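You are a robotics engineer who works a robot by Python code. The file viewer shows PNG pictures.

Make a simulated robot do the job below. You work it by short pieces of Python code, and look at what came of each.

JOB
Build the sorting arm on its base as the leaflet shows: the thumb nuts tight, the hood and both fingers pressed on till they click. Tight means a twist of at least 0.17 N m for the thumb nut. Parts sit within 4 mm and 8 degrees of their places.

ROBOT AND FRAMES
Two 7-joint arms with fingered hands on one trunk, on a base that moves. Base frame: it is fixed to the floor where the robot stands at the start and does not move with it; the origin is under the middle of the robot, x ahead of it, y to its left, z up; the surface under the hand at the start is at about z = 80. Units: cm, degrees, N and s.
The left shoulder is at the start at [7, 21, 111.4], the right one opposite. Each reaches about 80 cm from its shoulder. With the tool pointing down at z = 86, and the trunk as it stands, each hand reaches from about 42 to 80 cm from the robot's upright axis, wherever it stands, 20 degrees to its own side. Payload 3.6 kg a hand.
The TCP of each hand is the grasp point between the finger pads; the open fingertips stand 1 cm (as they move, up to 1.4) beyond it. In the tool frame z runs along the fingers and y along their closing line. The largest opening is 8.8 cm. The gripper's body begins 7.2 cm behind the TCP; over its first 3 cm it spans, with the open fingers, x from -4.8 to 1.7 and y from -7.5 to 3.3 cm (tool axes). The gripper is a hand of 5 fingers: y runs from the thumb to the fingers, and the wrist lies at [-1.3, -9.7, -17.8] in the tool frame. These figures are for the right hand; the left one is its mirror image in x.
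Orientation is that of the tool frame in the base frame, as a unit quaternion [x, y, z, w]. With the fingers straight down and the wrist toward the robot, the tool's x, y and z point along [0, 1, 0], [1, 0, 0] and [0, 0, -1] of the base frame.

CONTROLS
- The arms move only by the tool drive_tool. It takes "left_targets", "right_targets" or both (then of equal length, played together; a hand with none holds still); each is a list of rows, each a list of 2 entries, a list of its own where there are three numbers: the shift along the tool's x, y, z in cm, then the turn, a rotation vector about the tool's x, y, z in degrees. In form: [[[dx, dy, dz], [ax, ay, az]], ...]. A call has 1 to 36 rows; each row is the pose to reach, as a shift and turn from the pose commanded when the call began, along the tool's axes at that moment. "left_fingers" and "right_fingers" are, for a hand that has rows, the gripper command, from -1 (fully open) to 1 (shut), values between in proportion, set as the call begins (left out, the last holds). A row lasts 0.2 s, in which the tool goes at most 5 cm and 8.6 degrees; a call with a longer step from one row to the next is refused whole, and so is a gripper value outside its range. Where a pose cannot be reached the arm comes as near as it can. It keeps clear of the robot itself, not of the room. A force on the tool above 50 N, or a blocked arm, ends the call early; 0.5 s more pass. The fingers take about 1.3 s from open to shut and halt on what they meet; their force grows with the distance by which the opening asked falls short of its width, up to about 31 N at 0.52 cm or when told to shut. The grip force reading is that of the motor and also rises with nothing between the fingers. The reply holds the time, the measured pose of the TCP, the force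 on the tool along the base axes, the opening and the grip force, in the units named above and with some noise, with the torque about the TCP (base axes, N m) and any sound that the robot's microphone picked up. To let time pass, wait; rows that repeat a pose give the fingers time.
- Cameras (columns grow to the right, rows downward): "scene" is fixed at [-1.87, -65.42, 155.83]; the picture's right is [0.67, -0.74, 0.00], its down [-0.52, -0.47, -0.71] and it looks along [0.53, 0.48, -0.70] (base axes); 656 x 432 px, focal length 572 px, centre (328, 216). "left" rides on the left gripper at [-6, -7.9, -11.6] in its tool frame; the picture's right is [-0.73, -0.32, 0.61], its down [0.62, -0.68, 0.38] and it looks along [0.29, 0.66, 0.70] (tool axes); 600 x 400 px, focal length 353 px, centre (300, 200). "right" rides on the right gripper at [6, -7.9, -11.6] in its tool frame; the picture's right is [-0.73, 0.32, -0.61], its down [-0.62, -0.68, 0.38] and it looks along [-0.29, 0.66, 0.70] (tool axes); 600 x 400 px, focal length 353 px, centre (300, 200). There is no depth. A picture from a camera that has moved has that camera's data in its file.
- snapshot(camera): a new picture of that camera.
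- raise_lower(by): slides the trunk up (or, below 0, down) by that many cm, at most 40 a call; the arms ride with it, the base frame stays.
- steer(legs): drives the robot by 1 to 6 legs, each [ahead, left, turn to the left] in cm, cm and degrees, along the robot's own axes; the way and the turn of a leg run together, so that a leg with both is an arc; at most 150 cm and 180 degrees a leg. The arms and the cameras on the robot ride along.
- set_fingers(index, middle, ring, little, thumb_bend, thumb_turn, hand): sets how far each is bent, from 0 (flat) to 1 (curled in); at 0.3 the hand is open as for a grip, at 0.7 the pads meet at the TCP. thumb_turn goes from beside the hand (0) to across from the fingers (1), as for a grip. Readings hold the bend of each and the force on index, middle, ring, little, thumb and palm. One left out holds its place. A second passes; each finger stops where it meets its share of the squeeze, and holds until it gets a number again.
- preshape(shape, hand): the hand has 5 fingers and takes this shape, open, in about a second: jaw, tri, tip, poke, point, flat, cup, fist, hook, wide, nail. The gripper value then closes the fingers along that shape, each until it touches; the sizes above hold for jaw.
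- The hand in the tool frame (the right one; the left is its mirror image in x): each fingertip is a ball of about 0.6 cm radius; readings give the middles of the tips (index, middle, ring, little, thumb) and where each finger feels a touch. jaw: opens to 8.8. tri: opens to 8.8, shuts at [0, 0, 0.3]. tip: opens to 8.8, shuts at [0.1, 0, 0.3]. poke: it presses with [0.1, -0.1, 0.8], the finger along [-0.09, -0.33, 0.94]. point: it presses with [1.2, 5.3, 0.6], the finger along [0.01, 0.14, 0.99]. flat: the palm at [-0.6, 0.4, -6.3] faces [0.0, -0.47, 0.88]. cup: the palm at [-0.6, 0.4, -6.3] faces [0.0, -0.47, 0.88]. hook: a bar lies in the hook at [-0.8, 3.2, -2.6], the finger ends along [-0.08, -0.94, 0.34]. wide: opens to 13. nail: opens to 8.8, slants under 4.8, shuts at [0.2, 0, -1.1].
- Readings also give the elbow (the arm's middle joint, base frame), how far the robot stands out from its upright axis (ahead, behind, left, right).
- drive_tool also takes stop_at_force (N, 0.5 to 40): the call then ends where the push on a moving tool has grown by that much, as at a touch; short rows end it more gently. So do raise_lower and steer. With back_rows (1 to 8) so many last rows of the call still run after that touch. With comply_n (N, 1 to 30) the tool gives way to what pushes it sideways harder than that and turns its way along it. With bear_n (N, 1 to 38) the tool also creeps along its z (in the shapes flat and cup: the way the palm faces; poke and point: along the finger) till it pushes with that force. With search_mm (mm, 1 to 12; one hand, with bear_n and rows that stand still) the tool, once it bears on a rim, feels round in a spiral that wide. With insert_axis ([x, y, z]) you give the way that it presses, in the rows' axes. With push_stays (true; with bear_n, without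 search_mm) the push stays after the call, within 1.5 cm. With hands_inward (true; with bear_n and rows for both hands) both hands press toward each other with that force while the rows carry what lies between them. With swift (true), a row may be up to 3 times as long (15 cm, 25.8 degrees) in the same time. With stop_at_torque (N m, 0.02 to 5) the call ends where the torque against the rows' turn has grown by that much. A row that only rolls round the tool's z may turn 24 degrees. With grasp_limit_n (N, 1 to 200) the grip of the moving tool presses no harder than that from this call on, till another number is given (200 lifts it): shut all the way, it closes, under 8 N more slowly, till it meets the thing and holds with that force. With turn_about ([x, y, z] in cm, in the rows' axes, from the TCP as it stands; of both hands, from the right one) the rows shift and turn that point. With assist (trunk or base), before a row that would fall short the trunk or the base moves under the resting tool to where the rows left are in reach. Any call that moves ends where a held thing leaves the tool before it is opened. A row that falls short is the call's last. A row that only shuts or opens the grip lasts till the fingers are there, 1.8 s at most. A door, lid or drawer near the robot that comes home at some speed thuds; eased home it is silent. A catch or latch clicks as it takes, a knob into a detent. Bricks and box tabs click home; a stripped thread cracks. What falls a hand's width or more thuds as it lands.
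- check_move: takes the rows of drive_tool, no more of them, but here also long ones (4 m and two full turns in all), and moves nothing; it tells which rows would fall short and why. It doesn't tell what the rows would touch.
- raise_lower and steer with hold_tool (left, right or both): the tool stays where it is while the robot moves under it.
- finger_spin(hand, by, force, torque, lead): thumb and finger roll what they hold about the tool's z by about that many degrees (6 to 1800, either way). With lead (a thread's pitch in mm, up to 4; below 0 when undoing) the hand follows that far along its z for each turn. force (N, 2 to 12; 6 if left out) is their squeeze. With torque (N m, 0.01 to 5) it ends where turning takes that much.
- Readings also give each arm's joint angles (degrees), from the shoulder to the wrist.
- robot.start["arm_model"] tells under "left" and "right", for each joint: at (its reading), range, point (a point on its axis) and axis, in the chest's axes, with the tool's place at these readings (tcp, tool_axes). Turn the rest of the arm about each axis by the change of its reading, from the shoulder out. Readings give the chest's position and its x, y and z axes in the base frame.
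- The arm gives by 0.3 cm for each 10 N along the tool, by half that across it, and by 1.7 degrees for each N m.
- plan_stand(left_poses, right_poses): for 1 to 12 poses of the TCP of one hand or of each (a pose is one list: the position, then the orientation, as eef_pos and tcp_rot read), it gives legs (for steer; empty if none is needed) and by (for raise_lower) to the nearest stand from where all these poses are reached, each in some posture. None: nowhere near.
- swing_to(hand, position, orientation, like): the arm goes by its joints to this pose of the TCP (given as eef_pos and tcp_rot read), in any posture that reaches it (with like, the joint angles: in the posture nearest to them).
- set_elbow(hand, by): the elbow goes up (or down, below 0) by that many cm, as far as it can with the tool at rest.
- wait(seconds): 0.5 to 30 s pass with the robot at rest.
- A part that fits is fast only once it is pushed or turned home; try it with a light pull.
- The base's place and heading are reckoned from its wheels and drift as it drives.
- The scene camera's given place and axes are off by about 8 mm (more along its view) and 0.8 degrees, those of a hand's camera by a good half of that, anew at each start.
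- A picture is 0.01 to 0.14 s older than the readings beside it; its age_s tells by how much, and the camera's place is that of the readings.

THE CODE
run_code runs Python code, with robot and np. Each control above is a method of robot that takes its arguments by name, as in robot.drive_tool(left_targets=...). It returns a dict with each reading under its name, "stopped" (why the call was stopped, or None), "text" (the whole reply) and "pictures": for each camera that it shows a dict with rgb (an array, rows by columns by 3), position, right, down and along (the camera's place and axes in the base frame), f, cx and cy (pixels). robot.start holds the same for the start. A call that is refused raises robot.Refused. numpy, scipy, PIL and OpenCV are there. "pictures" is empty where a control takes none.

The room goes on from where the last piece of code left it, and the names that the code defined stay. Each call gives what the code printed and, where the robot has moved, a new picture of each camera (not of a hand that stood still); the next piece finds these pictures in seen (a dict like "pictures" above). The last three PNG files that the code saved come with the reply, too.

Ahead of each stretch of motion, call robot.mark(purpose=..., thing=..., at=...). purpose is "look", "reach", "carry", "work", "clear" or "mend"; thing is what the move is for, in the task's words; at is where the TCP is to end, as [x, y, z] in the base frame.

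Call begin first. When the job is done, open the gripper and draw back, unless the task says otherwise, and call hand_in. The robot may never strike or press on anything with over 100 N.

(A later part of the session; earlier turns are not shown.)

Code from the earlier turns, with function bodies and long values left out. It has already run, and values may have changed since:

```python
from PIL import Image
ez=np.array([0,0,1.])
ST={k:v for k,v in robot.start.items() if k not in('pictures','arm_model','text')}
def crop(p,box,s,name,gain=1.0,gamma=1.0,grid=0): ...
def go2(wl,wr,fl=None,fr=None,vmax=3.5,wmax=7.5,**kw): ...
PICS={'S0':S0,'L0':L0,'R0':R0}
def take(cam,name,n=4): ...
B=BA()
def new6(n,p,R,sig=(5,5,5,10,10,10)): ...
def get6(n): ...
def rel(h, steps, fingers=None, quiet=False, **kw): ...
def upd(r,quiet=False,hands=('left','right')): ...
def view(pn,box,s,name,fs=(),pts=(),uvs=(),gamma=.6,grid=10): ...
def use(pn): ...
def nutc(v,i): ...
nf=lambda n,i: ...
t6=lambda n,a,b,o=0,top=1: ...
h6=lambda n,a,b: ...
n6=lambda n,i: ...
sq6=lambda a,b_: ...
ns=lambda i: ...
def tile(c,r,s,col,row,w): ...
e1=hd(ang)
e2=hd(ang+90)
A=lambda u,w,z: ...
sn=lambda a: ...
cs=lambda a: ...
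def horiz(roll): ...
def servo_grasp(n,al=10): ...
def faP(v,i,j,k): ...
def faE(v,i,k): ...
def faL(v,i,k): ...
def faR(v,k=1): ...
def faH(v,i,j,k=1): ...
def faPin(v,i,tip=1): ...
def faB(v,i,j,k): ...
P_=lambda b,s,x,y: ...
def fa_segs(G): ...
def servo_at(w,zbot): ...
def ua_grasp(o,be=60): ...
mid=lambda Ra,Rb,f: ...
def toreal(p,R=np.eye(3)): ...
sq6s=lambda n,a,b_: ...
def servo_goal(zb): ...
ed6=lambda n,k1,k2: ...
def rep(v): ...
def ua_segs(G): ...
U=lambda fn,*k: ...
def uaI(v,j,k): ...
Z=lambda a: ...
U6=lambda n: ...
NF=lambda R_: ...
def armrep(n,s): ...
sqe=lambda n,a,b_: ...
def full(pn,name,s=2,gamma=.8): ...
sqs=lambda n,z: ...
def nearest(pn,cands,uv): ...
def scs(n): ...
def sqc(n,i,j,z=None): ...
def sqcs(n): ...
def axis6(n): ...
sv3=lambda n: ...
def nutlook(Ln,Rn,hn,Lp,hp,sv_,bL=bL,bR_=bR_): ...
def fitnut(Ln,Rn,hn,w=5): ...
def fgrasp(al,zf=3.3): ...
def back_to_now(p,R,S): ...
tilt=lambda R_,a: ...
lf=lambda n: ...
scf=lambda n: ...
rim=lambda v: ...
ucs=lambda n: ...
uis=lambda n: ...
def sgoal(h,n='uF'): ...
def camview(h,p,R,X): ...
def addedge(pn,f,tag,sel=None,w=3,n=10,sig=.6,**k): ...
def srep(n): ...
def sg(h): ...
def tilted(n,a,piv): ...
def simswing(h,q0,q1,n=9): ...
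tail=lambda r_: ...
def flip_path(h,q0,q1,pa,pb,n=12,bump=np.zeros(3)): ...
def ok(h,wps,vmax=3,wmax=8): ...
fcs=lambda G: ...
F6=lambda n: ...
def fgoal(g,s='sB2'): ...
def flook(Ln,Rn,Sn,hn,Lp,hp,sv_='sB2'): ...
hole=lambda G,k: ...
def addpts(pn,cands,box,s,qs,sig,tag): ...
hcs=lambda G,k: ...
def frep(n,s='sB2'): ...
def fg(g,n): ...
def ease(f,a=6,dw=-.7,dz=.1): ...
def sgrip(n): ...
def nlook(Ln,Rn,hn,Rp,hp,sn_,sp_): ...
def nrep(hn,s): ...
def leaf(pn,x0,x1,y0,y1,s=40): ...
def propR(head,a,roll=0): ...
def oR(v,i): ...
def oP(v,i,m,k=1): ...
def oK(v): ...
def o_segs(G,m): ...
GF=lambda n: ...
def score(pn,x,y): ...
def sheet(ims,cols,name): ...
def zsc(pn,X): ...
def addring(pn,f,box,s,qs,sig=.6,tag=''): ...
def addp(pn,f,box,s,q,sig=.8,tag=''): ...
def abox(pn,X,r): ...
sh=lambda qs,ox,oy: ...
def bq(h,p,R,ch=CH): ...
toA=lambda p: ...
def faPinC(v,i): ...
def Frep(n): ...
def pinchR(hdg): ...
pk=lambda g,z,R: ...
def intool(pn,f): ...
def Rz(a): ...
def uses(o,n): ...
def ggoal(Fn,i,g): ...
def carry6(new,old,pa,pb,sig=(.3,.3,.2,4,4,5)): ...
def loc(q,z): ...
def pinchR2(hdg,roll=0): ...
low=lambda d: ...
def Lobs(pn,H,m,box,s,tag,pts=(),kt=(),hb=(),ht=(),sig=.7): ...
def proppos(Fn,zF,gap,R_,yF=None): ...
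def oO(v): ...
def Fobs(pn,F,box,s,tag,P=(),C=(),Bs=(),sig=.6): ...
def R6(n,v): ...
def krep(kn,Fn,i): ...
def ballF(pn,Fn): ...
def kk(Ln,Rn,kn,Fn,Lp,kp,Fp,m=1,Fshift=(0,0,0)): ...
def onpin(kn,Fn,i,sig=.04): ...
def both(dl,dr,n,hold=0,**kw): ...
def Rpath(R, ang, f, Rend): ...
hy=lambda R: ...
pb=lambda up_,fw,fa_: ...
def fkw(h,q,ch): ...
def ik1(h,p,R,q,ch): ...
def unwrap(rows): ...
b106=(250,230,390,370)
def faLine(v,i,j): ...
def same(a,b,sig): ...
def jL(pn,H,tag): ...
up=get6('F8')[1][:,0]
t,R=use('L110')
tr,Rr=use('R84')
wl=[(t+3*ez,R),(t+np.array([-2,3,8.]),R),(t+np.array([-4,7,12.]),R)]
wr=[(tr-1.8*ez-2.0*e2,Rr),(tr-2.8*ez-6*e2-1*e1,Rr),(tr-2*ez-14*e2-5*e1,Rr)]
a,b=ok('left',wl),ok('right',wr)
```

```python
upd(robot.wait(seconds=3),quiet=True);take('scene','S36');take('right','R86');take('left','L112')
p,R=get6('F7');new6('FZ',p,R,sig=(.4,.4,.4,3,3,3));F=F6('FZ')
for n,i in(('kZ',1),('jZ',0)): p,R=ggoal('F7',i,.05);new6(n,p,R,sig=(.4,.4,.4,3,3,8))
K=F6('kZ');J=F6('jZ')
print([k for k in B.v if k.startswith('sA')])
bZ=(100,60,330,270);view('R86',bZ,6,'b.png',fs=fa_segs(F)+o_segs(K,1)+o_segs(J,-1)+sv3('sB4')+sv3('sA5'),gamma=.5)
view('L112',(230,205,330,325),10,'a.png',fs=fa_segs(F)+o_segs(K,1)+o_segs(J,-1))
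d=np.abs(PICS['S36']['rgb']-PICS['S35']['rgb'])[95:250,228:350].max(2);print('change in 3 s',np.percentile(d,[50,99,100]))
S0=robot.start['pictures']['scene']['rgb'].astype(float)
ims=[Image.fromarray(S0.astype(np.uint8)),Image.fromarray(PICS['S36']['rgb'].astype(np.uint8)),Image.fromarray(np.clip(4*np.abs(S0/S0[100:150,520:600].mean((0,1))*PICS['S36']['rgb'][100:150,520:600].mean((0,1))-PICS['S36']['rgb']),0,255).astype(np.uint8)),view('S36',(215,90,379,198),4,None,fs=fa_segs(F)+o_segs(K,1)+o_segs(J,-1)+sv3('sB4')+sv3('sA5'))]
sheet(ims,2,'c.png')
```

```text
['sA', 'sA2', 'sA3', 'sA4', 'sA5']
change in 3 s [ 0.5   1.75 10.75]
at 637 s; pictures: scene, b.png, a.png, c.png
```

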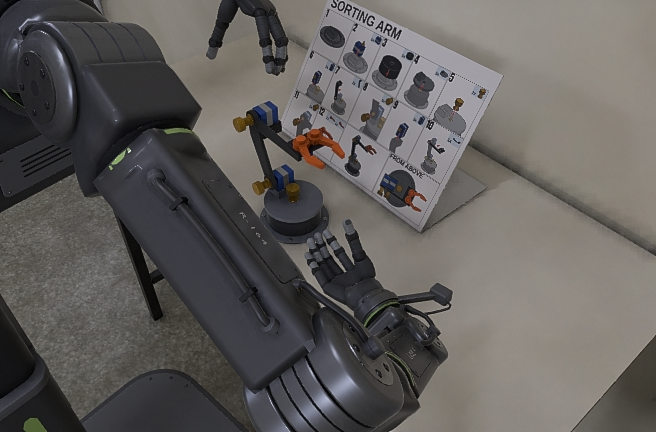

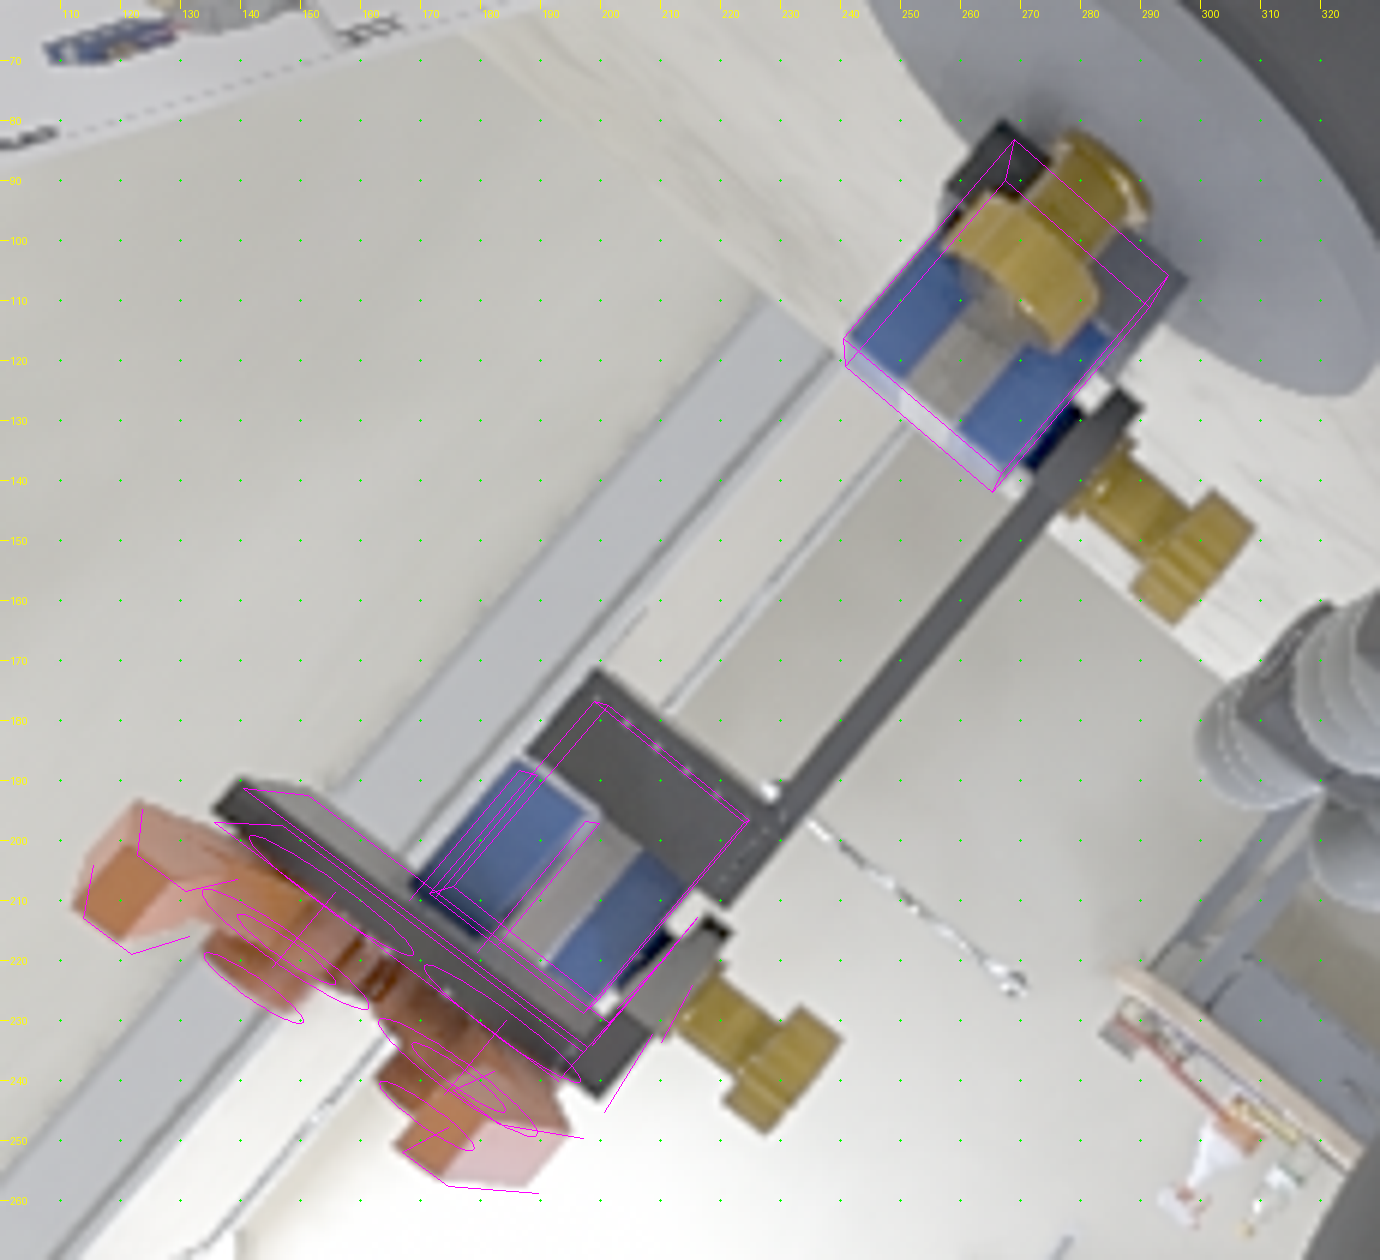

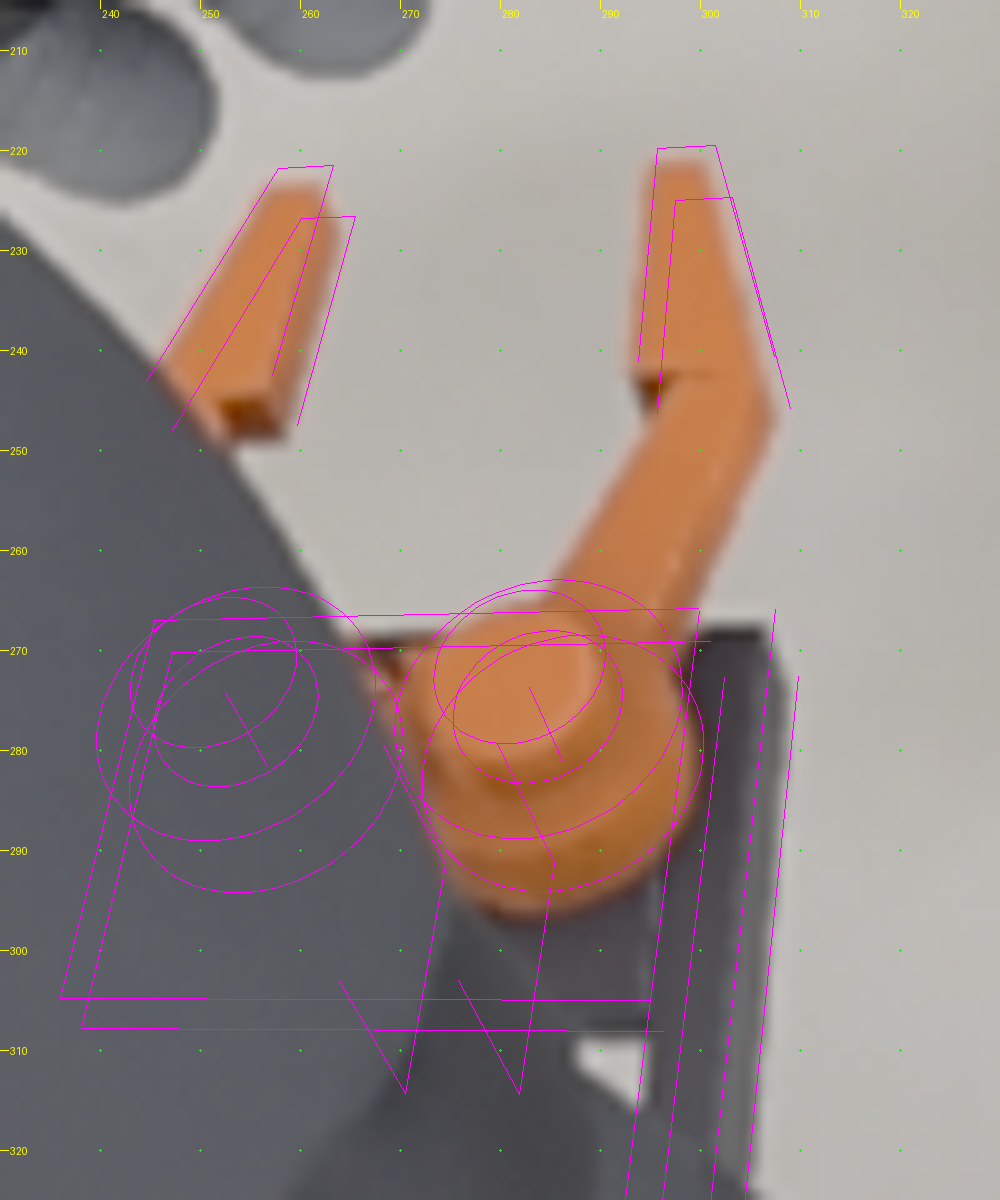

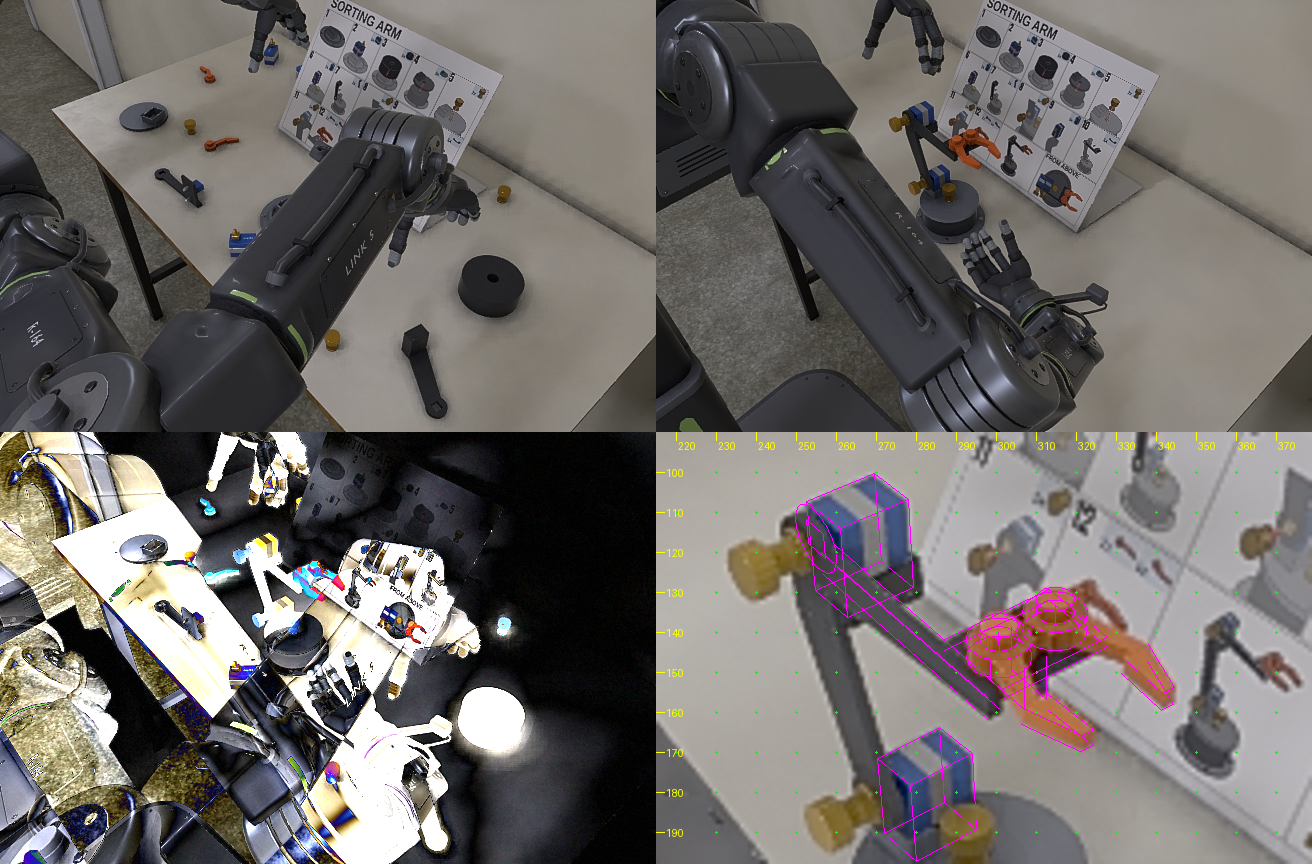

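Request:
hand_in()

```text
Handed in.
```

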